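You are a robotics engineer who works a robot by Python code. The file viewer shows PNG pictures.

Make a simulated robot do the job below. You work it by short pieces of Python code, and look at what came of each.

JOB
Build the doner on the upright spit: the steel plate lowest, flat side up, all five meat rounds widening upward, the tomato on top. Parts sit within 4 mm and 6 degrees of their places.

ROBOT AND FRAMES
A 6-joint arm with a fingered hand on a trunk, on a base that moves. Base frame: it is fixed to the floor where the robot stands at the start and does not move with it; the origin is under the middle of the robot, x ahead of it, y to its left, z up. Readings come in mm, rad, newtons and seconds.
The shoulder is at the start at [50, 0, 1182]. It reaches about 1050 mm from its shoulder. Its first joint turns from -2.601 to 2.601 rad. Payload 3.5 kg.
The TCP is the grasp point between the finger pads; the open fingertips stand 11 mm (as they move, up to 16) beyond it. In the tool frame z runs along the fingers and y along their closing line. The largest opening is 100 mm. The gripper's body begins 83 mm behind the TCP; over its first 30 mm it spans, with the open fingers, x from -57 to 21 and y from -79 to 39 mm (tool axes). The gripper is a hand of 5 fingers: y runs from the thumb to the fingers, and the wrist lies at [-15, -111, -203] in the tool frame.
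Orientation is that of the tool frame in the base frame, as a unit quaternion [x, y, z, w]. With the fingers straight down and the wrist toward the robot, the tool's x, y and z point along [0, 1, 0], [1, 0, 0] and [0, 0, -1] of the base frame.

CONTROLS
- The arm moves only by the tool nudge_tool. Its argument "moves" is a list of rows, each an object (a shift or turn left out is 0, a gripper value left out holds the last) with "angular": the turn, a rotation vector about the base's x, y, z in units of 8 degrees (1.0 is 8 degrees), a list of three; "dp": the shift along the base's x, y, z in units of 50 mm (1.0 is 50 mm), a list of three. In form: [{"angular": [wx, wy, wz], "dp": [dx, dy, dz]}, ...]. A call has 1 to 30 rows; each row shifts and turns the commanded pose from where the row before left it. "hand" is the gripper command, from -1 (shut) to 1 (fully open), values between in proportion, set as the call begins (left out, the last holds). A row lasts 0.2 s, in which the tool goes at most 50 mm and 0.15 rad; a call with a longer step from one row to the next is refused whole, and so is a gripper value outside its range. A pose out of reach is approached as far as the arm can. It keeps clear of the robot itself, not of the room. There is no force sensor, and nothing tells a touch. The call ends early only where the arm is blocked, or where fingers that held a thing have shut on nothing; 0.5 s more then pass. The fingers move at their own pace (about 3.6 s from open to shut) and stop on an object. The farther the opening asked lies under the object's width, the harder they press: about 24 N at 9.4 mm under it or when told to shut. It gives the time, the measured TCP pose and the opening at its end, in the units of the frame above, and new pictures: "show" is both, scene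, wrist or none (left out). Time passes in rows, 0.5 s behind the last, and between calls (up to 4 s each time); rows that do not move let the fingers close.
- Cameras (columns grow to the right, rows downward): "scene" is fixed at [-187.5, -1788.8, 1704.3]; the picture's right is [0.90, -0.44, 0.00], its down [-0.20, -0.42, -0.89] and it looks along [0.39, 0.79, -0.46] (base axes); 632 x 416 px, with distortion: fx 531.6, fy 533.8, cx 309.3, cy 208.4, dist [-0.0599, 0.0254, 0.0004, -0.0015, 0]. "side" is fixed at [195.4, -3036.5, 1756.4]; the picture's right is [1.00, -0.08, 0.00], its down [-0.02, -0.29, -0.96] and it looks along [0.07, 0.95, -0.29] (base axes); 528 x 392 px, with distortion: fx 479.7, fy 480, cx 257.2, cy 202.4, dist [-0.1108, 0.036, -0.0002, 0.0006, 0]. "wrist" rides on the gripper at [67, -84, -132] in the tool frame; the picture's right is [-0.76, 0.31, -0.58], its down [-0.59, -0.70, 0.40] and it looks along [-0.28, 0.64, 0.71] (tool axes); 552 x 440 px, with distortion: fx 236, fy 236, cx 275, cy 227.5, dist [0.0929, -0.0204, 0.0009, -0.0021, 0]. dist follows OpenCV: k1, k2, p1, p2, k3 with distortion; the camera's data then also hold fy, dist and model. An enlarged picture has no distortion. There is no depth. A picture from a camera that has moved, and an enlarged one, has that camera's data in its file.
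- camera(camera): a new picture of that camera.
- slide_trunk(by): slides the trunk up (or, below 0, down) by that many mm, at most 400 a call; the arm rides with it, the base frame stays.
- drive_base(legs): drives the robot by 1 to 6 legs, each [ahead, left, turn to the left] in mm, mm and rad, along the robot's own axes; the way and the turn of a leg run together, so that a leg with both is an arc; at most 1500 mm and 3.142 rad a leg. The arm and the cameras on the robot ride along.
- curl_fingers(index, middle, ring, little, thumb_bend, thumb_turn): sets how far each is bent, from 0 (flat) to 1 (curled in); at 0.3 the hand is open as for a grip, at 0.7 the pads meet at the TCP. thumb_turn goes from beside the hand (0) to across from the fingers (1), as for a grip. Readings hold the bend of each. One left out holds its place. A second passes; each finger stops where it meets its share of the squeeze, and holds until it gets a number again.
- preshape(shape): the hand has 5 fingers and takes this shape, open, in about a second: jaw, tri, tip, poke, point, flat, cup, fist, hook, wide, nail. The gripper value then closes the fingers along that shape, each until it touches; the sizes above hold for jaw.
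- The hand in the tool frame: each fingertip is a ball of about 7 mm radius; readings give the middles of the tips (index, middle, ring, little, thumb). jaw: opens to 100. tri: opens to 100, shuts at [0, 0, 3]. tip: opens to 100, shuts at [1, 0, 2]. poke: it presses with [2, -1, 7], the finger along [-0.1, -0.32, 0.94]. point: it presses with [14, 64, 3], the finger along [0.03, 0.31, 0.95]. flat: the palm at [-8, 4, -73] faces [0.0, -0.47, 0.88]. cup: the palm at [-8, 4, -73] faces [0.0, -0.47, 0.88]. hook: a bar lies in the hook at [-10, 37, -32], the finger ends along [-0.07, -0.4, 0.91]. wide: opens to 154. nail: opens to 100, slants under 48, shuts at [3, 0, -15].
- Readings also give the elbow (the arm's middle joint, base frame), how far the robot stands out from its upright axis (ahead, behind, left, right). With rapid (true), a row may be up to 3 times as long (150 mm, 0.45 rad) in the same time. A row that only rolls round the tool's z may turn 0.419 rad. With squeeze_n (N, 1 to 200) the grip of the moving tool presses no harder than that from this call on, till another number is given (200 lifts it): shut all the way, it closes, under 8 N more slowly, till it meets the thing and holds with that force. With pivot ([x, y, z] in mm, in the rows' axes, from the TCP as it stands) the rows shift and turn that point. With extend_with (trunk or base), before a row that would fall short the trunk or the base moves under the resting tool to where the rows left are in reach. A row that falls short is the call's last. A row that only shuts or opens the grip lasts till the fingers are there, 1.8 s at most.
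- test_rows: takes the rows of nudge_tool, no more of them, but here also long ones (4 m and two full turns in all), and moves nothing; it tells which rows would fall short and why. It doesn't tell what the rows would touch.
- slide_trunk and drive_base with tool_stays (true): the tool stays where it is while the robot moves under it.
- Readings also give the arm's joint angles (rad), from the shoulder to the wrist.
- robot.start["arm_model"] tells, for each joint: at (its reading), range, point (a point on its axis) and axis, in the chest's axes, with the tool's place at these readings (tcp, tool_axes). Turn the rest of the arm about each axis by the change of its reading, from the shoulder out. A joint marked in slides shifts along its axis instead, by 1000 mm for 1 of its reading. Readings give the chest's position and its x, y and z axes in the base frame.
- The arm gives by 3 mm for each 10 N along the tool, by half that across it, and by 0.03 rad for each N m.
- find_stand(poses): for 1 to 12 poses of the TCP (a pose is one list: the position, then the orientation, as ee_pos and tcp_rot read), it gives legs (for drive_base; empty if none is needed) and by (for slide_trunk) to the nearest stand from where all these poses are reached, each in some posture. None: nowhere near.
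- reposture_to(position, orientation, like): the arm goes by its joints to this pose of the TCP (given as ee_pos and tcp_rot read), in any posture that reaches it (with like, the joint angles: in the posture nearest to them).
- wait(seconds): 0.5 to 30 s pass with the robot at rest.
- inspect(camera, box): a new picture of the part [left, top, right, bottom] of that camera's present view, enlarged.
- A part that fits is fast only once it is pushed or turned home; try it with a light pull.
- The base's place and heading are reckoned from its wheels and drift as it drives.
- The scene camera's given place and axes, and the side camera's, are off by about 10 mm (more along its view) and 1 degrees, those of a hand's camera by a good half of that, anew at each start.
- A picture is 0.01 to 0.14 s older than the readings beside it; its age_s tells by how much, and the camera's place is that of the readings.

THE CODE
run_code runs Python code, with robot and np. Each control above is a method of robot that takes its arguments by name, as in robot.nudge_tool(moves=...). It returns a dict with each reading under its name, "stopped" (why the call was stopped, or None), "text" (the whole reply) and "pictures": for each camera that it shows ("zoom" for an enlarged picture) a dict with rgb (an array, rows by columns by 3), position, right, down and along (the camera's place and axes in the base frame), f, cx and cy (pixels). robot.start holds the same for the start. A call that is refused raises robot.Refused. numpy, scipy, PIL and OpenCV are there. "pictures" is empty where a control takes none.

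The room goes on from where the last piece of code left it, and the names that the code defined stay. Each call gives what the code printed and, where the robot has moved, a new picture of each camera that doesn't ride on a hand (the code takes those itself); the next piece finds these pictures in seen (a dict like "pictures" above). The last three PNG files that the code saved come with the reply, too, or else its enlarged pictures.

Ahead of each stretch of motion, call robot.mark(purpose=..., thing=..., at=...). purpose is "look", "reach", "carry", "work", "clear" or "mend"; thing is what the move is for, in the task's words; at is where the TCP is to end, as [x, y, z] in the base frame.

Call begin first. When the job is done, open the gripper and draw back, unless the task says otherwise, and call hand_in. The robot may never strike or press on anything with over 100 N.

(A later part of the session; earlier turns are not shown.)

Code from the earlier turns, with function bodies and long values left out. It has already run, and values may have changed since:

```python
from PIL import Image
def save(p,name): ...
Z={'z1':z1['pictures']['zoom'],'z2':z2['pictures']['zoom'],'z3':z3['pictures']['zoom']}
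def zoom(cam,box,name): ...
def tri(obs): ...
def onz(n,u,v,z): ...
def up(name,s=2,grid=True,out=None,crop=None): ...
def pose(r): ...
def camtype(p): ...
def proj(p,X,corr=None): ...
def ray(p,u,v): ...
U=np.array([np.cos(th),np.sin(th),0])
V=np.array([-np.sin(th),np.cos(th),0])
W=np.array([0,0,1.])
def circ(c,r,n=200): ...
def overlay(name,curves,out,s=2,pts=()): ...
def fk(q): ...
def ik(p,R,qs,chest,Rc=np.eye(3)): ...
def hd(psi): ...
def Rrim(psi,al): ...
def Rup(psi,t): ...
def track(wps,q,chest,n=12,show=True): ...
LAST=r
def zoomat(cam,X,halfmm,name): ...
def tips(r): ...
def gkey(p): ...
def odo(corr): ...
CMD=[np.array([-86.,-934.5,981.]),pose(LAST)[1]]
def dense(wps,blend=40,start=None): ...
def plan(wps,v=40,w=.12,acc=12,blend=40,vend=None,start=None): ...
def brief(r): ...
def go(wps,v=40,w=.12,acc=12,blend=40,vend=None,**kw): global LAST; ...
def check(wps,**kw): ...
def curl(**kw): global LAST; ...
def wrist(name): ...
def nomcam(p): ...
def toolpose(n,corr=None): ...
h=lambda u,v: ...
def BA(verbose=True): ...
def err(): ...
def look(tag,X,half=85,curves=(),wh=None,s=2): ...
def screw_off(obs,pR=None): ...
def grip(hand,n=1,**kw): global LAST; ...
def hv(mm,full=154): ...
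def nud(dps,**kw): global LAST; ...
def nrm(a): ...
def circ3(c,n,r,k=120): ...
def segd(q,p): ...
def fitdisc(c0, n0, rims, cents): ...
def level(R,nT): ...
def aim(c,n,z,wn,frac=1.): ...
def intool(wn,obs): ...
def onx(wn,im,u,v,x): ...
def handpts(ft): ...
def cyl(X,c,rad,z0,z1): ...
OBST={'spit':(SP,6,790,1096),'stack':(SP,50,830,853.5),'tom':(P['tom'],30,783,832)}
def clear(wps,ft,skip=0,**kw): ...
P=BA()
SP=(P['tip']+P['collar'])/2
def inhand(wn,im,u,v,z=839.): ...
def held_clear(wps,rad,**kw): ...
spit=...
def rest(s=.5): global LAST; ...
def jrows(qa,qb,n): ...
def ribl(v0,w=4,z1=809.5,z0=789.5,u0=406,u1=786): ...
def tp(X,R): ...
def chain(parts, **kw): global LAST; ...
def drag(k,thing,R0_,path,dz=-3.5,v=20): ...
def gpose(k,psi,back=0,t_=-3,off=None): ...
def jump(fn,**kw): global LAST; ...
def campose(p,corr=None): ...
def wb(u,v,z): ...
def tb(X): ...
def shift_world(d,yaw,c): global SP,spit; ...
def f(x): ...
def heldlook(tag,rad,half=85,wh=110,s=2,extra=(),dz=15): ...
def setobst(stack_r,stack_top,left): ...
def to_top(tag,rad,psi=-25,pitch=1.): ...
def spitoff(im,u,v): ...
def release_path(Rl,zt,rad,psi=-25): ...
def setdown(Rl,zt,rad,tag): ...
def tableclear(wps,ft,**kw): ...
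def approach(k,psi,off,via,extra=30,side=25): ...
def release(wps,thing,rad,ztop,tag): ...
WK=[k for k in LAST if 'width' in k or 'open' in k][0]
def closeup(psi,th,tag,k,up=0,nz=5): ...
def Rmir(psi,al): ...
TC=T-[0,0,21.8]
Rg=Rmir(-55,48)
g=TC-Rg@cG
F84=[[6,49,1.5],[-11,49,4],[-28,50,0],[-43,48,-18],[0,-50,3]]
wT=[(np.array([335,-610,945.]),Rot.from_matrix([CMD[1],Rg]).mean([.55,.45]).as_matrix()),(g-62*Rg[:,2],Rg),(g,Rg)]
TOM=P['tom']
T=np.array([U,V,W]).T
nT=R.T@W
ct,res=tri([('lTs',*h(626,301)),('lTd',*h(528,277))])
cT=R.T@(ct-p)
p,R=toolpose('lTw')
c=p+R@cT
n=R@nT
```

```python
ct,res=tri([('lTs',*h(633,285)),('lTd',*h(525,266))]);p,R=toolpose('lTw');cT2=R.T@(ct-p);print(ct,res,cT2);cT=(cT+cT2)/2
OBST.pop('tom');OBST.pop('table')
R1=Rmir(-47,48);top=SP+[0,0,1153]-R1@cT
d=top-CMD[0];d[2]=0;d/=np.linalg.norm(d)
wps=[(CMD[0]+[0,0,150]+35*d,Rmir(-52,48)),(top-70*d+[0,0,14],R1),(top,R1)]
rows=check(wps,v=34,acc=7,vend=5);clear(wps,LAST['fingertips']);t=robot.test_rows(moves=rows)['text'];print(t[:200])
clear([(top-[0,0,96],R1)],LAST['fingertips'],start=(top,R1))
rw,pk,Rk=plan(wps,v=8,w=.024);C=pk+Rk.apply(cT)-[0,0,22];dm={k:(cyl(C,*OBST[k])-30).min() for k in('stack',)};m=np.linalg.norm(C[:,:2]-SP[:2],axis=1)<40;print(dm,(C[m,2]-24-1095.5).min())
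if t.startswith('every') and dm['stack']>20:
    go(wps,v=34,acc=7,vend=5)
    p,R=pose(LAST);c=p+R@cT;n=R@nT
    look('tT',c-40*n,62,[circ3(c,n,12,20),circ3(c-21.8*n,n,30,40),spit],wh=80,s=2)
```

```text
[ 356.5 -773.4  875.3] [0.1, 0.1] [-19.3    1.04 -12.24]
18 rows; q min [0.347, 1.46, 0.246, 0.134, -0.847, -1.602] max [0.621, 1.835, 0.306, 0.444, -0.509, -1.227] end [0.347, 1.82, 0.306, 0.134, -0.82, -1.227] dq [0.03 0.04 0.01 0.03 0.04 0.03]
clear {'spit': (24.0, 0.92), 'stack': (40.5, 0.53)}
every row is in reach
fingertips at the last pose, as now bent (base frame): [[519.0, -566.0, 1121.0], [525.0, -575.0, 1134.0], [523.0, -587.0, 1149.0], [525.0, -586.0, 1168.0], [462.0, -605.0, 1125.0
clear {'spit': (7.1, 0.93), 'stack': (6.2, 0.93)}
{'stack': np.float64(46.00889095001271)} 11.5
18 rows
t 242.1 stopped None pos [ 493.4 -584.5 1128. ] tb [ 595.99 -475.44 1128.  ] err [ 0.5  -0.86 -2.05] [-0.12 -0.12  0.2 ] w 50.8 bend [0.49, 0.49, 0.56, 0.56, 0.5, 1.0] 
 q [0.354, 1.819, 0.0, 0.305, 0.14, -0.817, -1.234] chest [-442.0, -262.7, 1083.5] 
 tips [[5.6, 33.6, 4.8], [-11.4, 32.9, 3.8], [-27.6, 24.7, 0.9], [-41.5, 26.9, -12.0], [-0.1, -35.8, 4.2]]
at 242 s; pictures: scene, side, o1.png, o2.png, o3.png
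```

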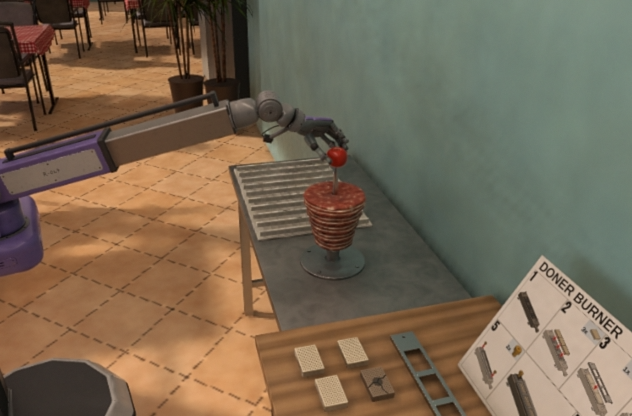

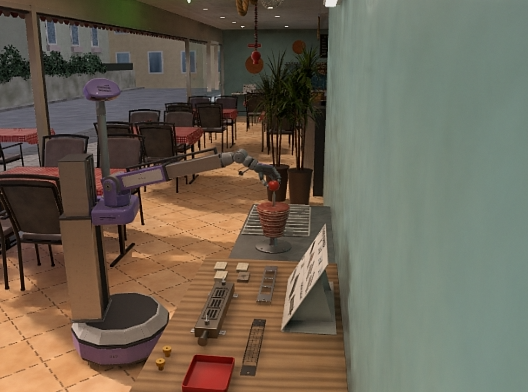

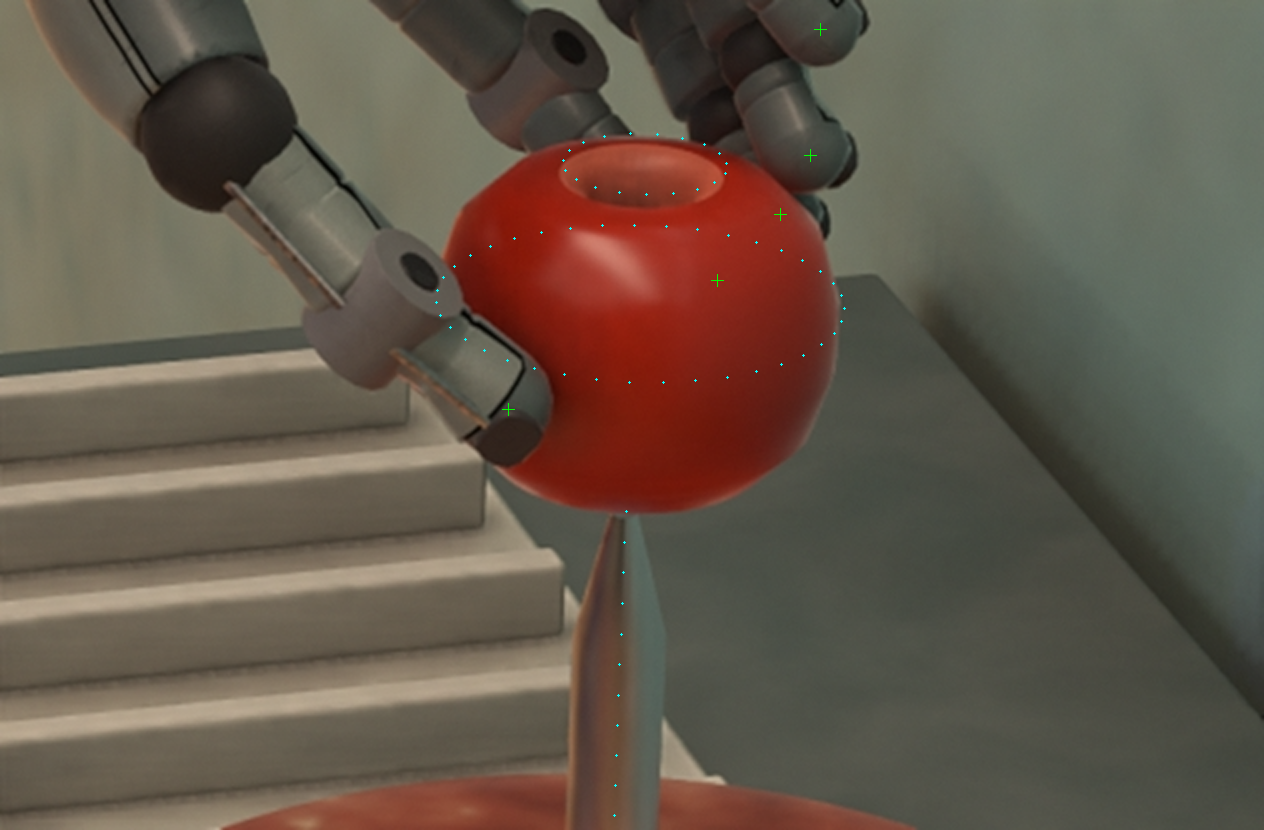

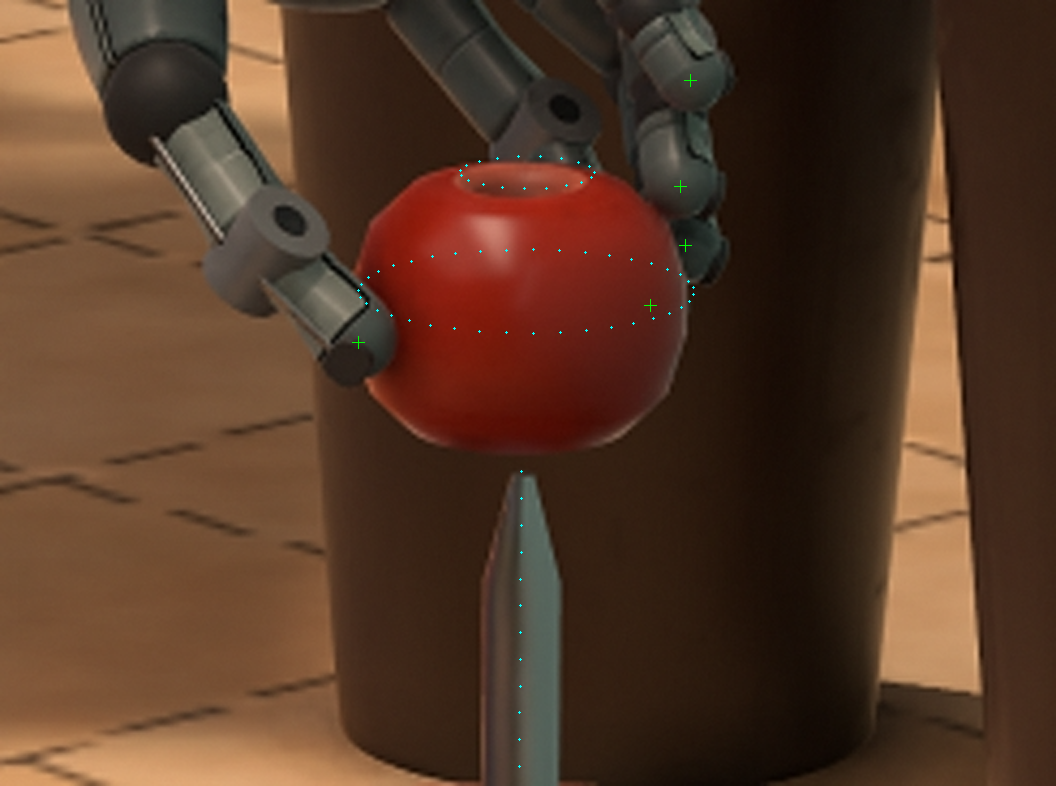

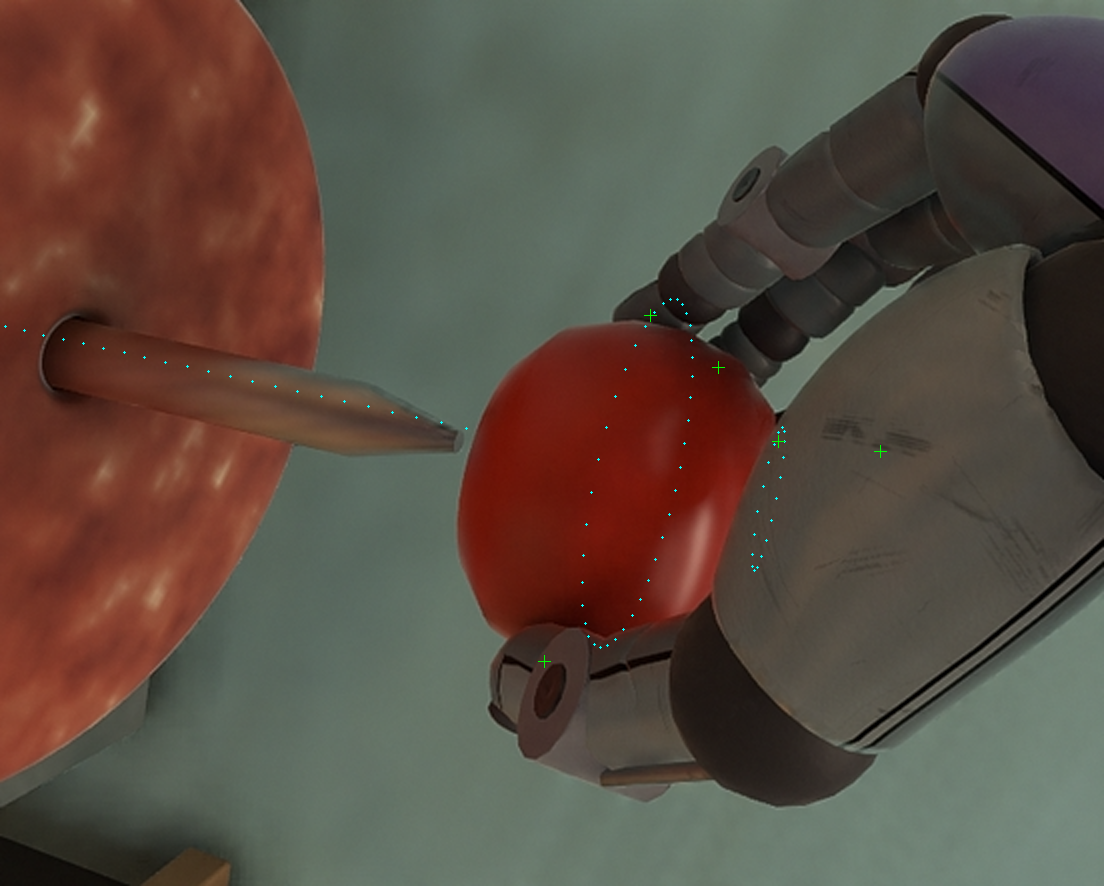

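```python
cm,r1=tri([('tTs',*h(641,175)),('tTd',*h(523,179))]);cb,r2=tri([('tTs',*h(638,325.5)),('tTd',*h(521,308.5))]);tp,r3=tri([('tTs',*h(625,515)),('tTd',*h(522.5,475))])
print(cm-SP,r1,cb-SP,r2,tp-SP,r3)
print(spitoff('tTs',641,175),spitoff('tTd',523,179));print(spitoff('tTs',638,325.5),spitoff('tTd',521,308.5));print('spit',spitoff('tTs',617,700),spitoff('tTd',521.5,650))
print('wrist: spit',spitoff('tTz',457,441),spitoff('tTz',300,407),'tomato',spitoff('tTz',618,480))
print(spit[0]-SP,spit[-1]-SP)
```

```text
[  -0.25   -1.25 1149.7 ] [0.2, 0.2] [  -0.55   -2.45 1126.3 ] [0.0, 0.0] [   0.35    0.55 1094.6 ] [0.1, 0.1]
[ 0.29 -0.17  0.  ] [-0.05  0.01 -0.  ]
[ 0.66 -0.39  0.  ] [-0.24  0.03 -0.  ]
spit [-0.14  0.08 -0.  ] [ 0.31 -0.04  0.  ]
wrist: spit [-1.13 -2.34  0.  ] [-1.24 -2.57  0.  ] tomato [-1.34 -2.75  0.  ]
[  0.   0. 850.] [   0.     0.  1095.5]
at 242 s; pictures: none, as the robot has not moved
```

```python
p,R=pose(LAST);cT=R.T@(SP+[.2,-.6,1149.6]-p)
a=CMD[0]+[-.2,.7,-5]
go([(a,None),(a-[0,0,60],None)],v=11,w=.05,acc=5,blend=4)
p,R=pose(LAST);c=p+R@cT;n=R@nT;print(c-SP)
look('hT',c-30*n,62,[circ3(c,n,12,20),circ3(c-21.8*n,n,30,40),spit],wh=80,s=1)
```

```text
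9 rows
t 244.4 stopped None pos [ 492.1 -583.1 1063.5] tb [ 594.44 -474.33 1063.5 ] err [-0.6  -0.16 -1.55] [-0.19 -0.03  0.21] w 51.0 bend [0.49, 0.49, 0.56, 0.56, 0.5, 1.0] 
 q [0.353, 1.737, 0.0, 0.291, 0.148, -0.735, -1.248] chest [-442.0, -262.6, 1083.7] 
 tips [[5.6, 33.6, 4.8], [-11.4, 32.9, 3.8], [-27.6, 24.7, 0.9], [-41.5, 26.9, -12.0], [-0.1, -35.8, 4.2]]
[  -1.06    0.83 1085.1 ]
at 244 s; pictures: scene, side, o1.png, o2.png, o3.png
```

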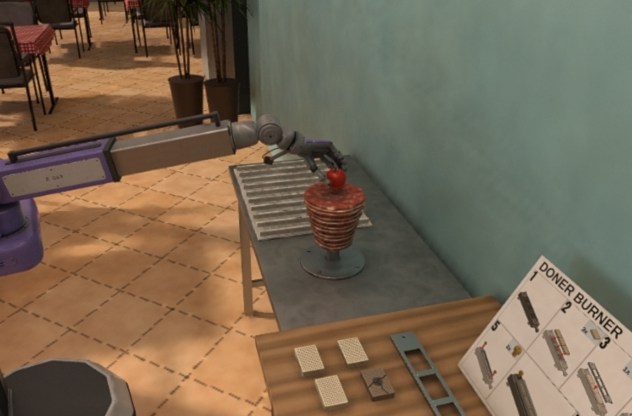

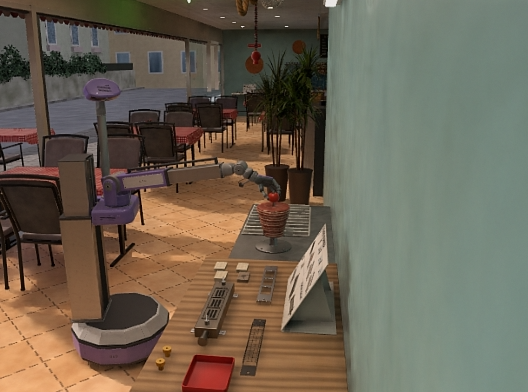

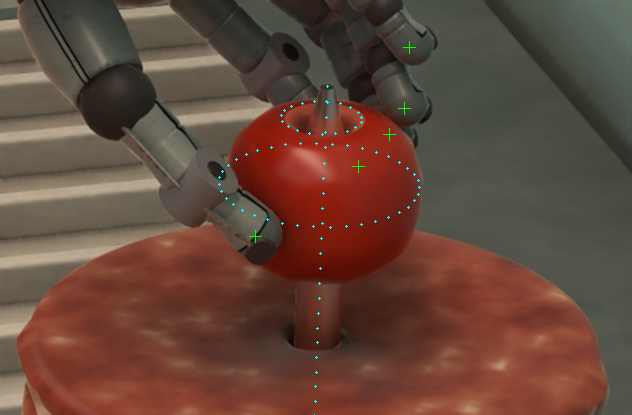

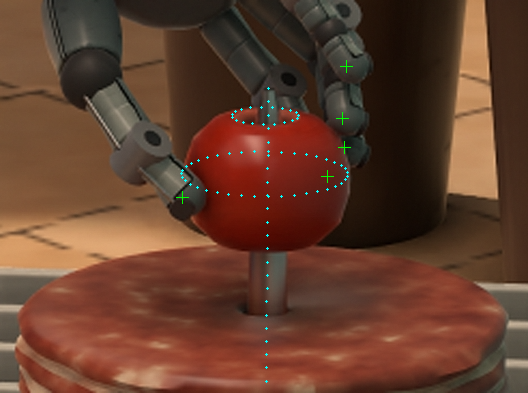

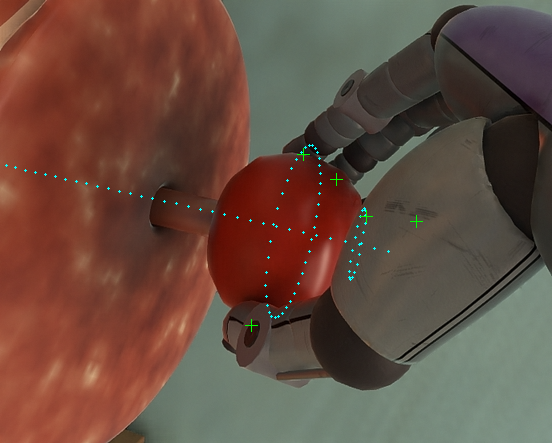

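```python
go([(CMD[0]+[.4,-.3,-27.8],None)],v=9,acc=5,vend=2)
p,R=pose(LAST);c=p+R@cT;n=R@nT;print(c-SP)
look('sT',c-22*n,62,[circ3(c,n,12,20),circ(SP+[0,0,1012],87.5,80)],wh=80,s=1)
wout=[(CMD[0]-75*CMD[1][:,2],None),(CMD[0]-100*CMD[1][:,2]-110*hd(-20),None)]
rows=check(wout,v=30,acc=5,blend=30);OBST['tom']=(SP,30,1013,1060);clear(wout,F84,blend=30);print(robot.test_rows(moves=rows)['text'][:30])
```

```text
7 rows
t 246.3 stopped None pos [ 492.3 -582.6 1037.7] tb [ 594.53 -473.8  1037.7 ] err [-0.8   0.64  0.45] [-0.19 -0.03  0.21] w 50.3 bend [0.49, 0.49, 0.56, 0.56, 0.5, 1.0] 
 q [0.353, 1.703, 0.0, 0.288, 0.154, -0.702, -1.255] chest [-442.5, -262.5, 1083.7] 
 tips [[5.6, 33.6, 4.8], [-11.4, 32.9, 3.8], [-28.2, 25.6, 0.6], [-41.5, 26.9, -12.0], [-0.7, -35.9, 3.4]]
[  -0.86    1.33 1059.3 ]
13 rows; q min [0.232, 1.702, 0.143, 0.0, -0.835, -1.251] max [0.347, 1.843, 0.289, 0.151, -0.703, -1.074] end [0.232, 1.843, 0.143, 0.0, -0.835, -1.074] dq [0.02 0.02 0.03 0.02 0.02 0.02]
clear {'spit': (18.9, 0.0), 'stack': (11.3, 0.0), 'tom': (10.3, 0.0)}
every row is in reach
fingerti
at 246 s; pictures: scene, side, o1.png, o2.png, o3.png
```

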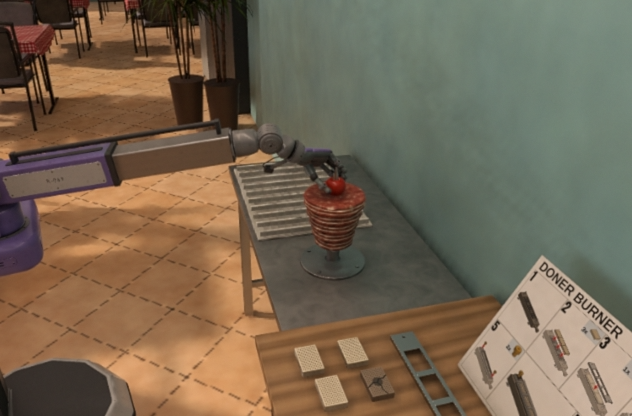

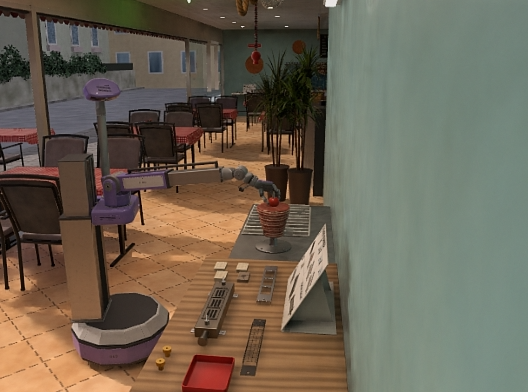

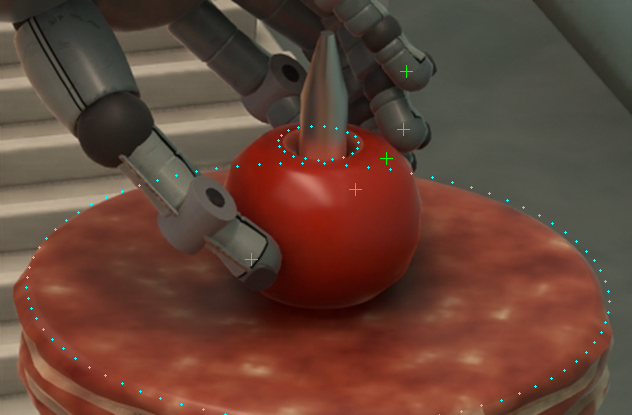

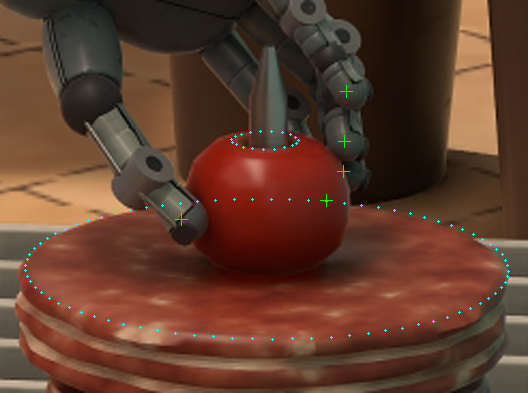

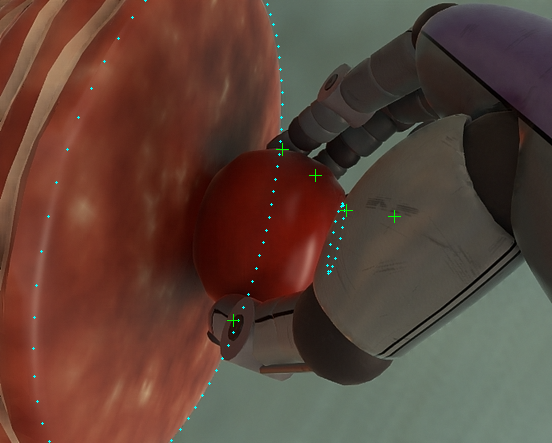

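```python
robot.mark(purpose='clear',thing='tomato',at=wout[-1][0].tolist())
chain([(1,None),(wout,dict(v=30,acc=5,blend=30))],hand=hv(86,100))
tops=[(885,56),(917,64),(949,72),(981,80),(1013,88)]
cur=[circ(SP+[0,0,1058],12,20),circ(SP+[0,0,1012],87.5,80)]
zoomat('scene',SP+[0,0,940],175,'Fs');zoomat('side',SP+[0,0,940],175,'Fd');wrist('Fw');zoomat('wrist',SP+[0,0,960],170,'Fz')
overlay('Fs',cur,'o1.png',s=2);overlay('Fd',cur,'o2.png',s=2,pts=[SP+[0,0,z-16]+s_*r_*np.array([.993,-.12,0]) for z,r_ in tops for s_ in(1,-1)]);overlay('Fz',[],'o3.png',s=2)
```

```text
14 rows
t 250.6 stopped None pos [ 359.5 -463.  1102.7] tb [ 440.27 -383.56 1102.7 ] err [-1.4  -1.06 -1.46] [-0.3  -0.14  0.27] w 86.7 bend [0.35, 0.36, 0.36, 0.36, 0.35, 0.99] 
 q [0.237, 1.841, 0.0, 0.141, 0.003, -0.831, -1.079] chest [-442.5, -262.4, 1083.7] 
 tips [[5.9, 50.1, 1.8], [-11.1, 50.2, 4.6], [-27.9, 49.8, 0.9], [-42.5, 49.1, -17.4], [-0.4, -51.1, 2.6]]
at 251 s; pictures: scene, side, o1.png, o2.png, o3.png
```

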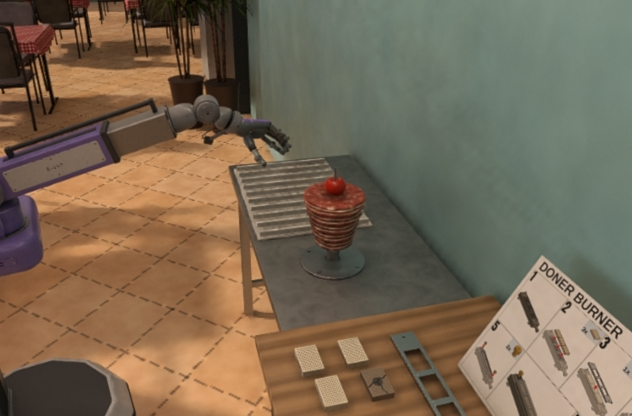

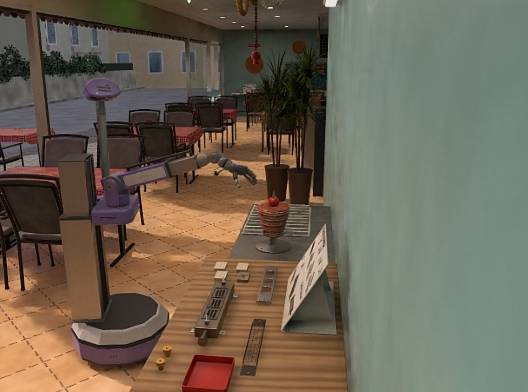

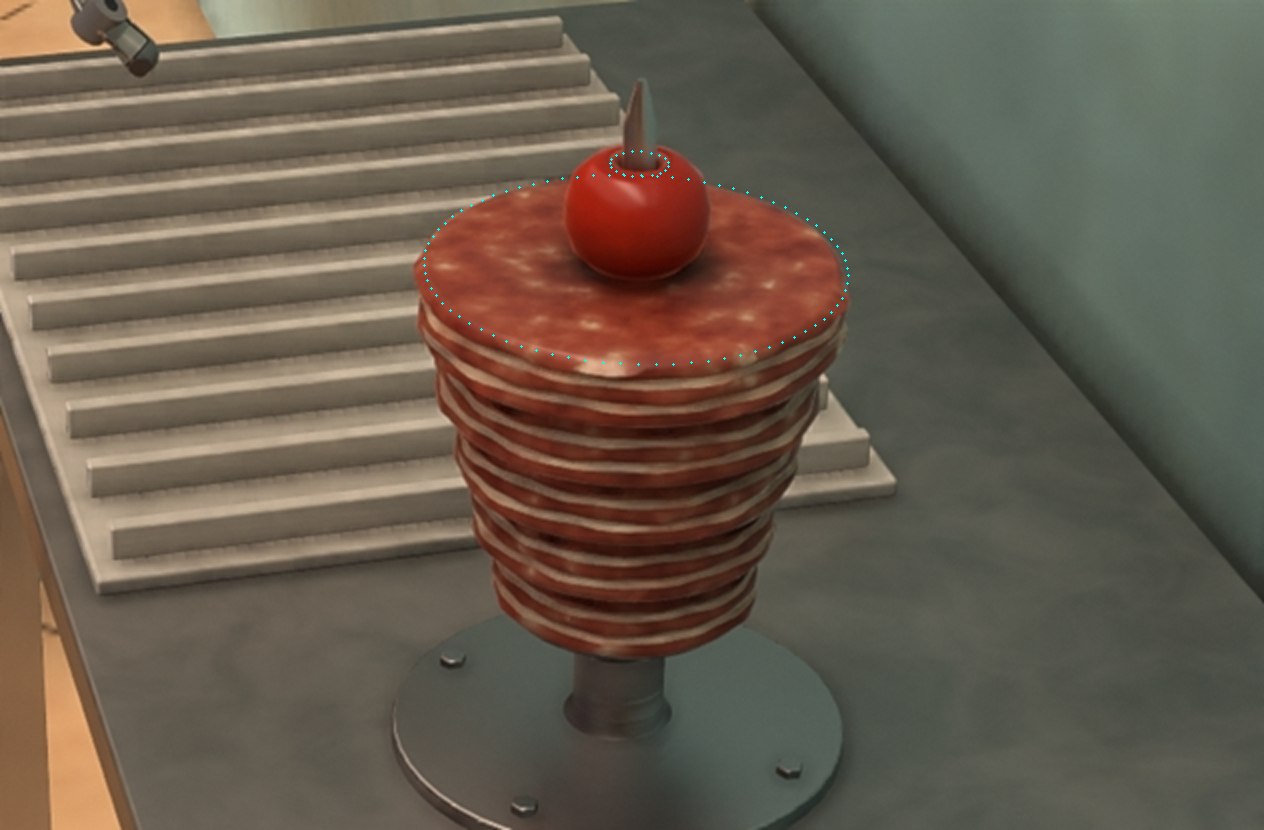

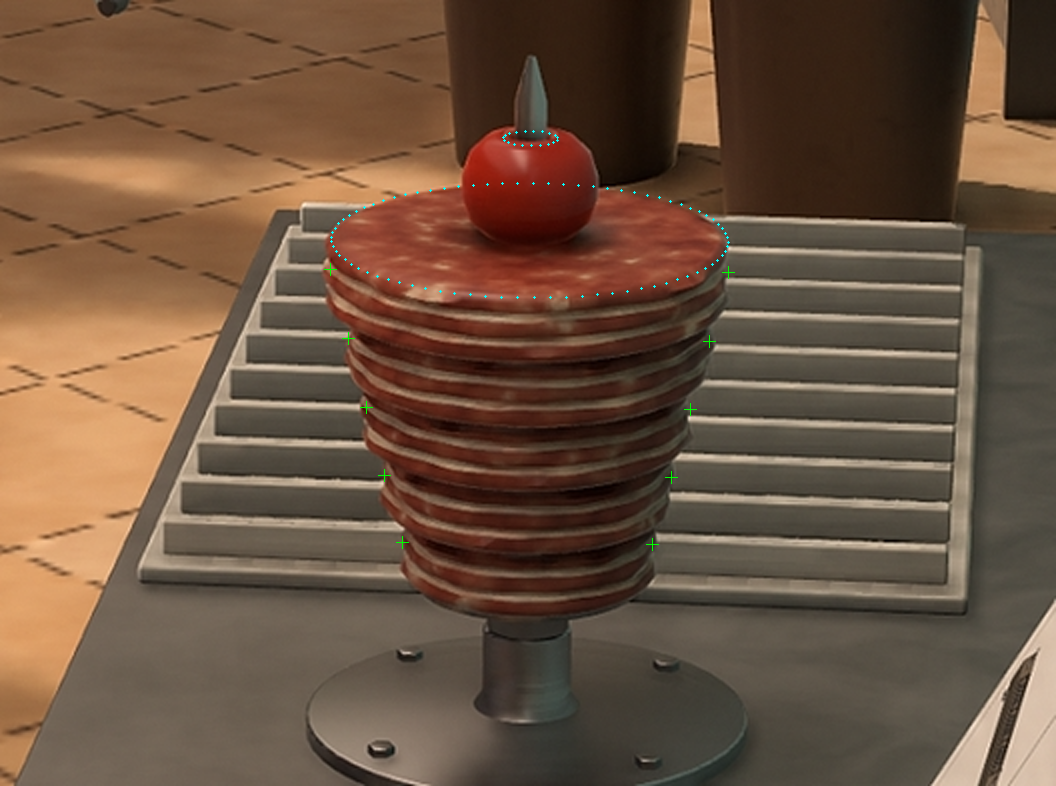

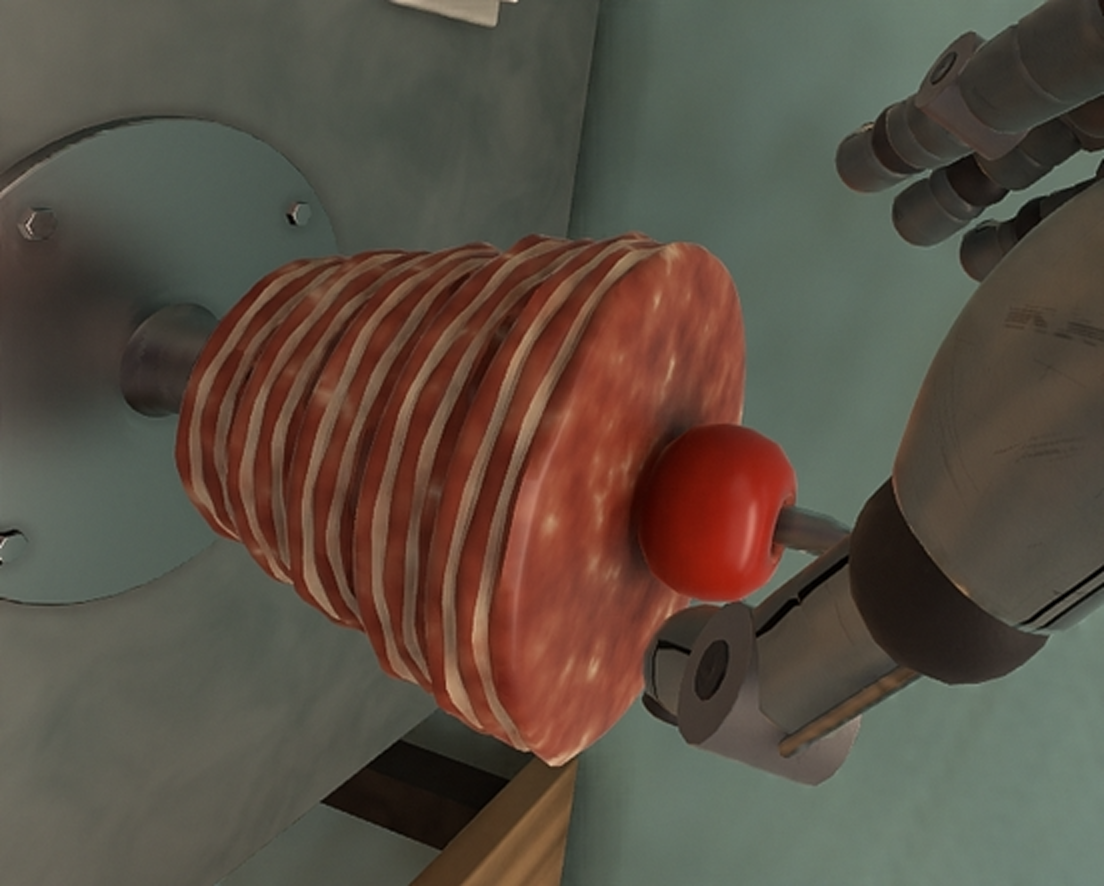

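```python
a=robot.start['pictures']['scene']['rgb'];b=robot.camera(camera='scene')['pictures']['scene']['rgb']
zoomat('side',SP+[0,0,845],70,'Fp');overlay('Fp',[],'o2.png',s=2)
Image.fromarray(np.hstack([a,b])).save('o1.png')
Image.fromarray(np.hstack([Z['side0']['rgb'],robot.camera(camera='side')['pictures']['side']['rgb']])).save('o3.png')
```

```text
at 251 s; pictures: o2.png, o1.png, o3.png
```

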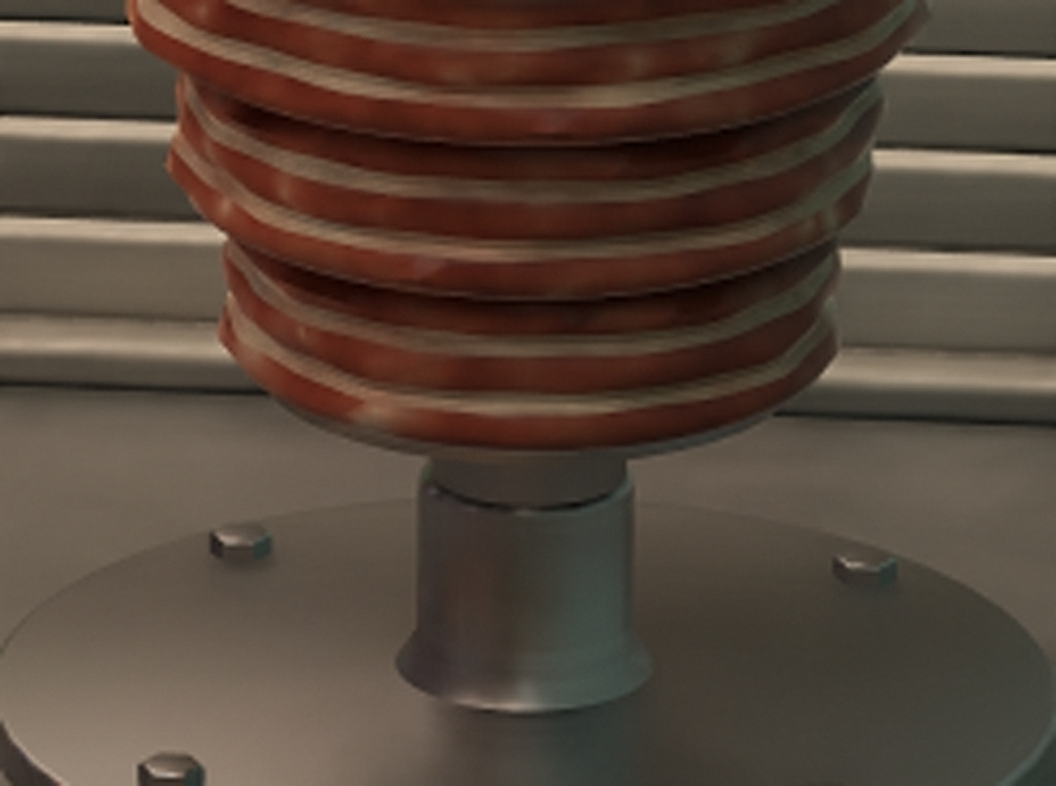

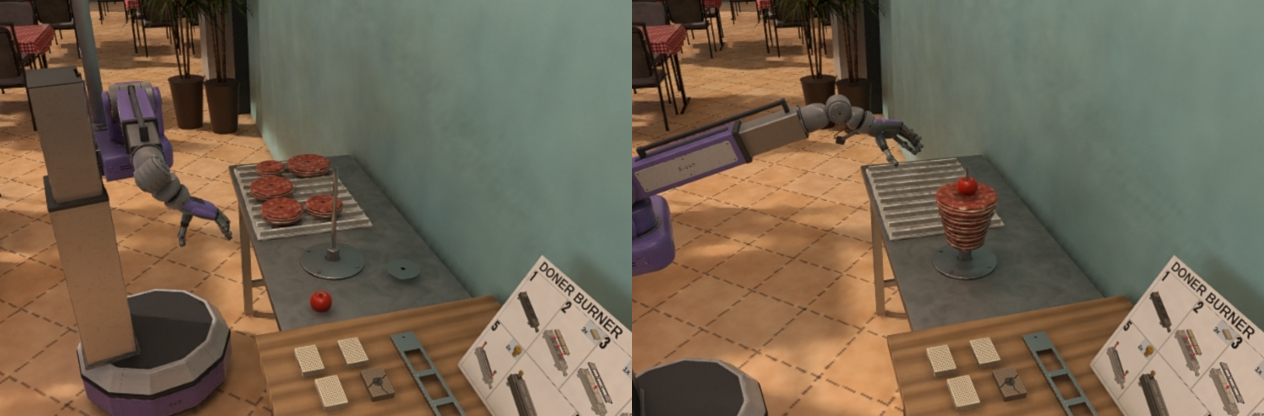

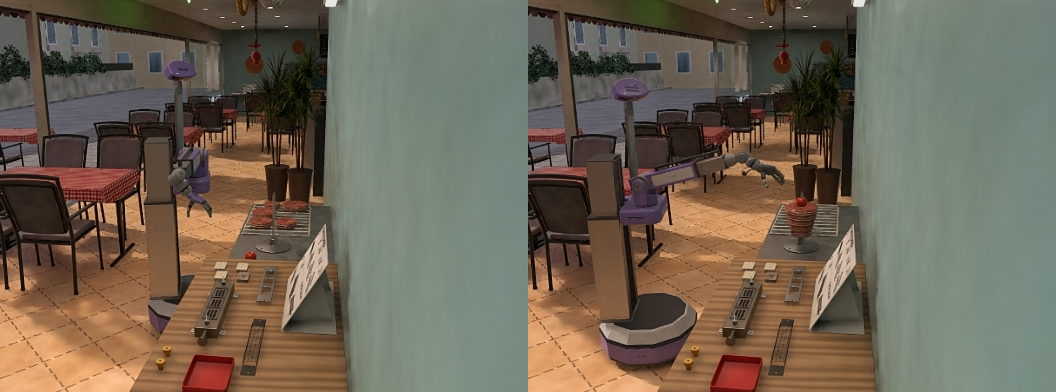

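Request:
hand_in()

```text
Handed in.
```

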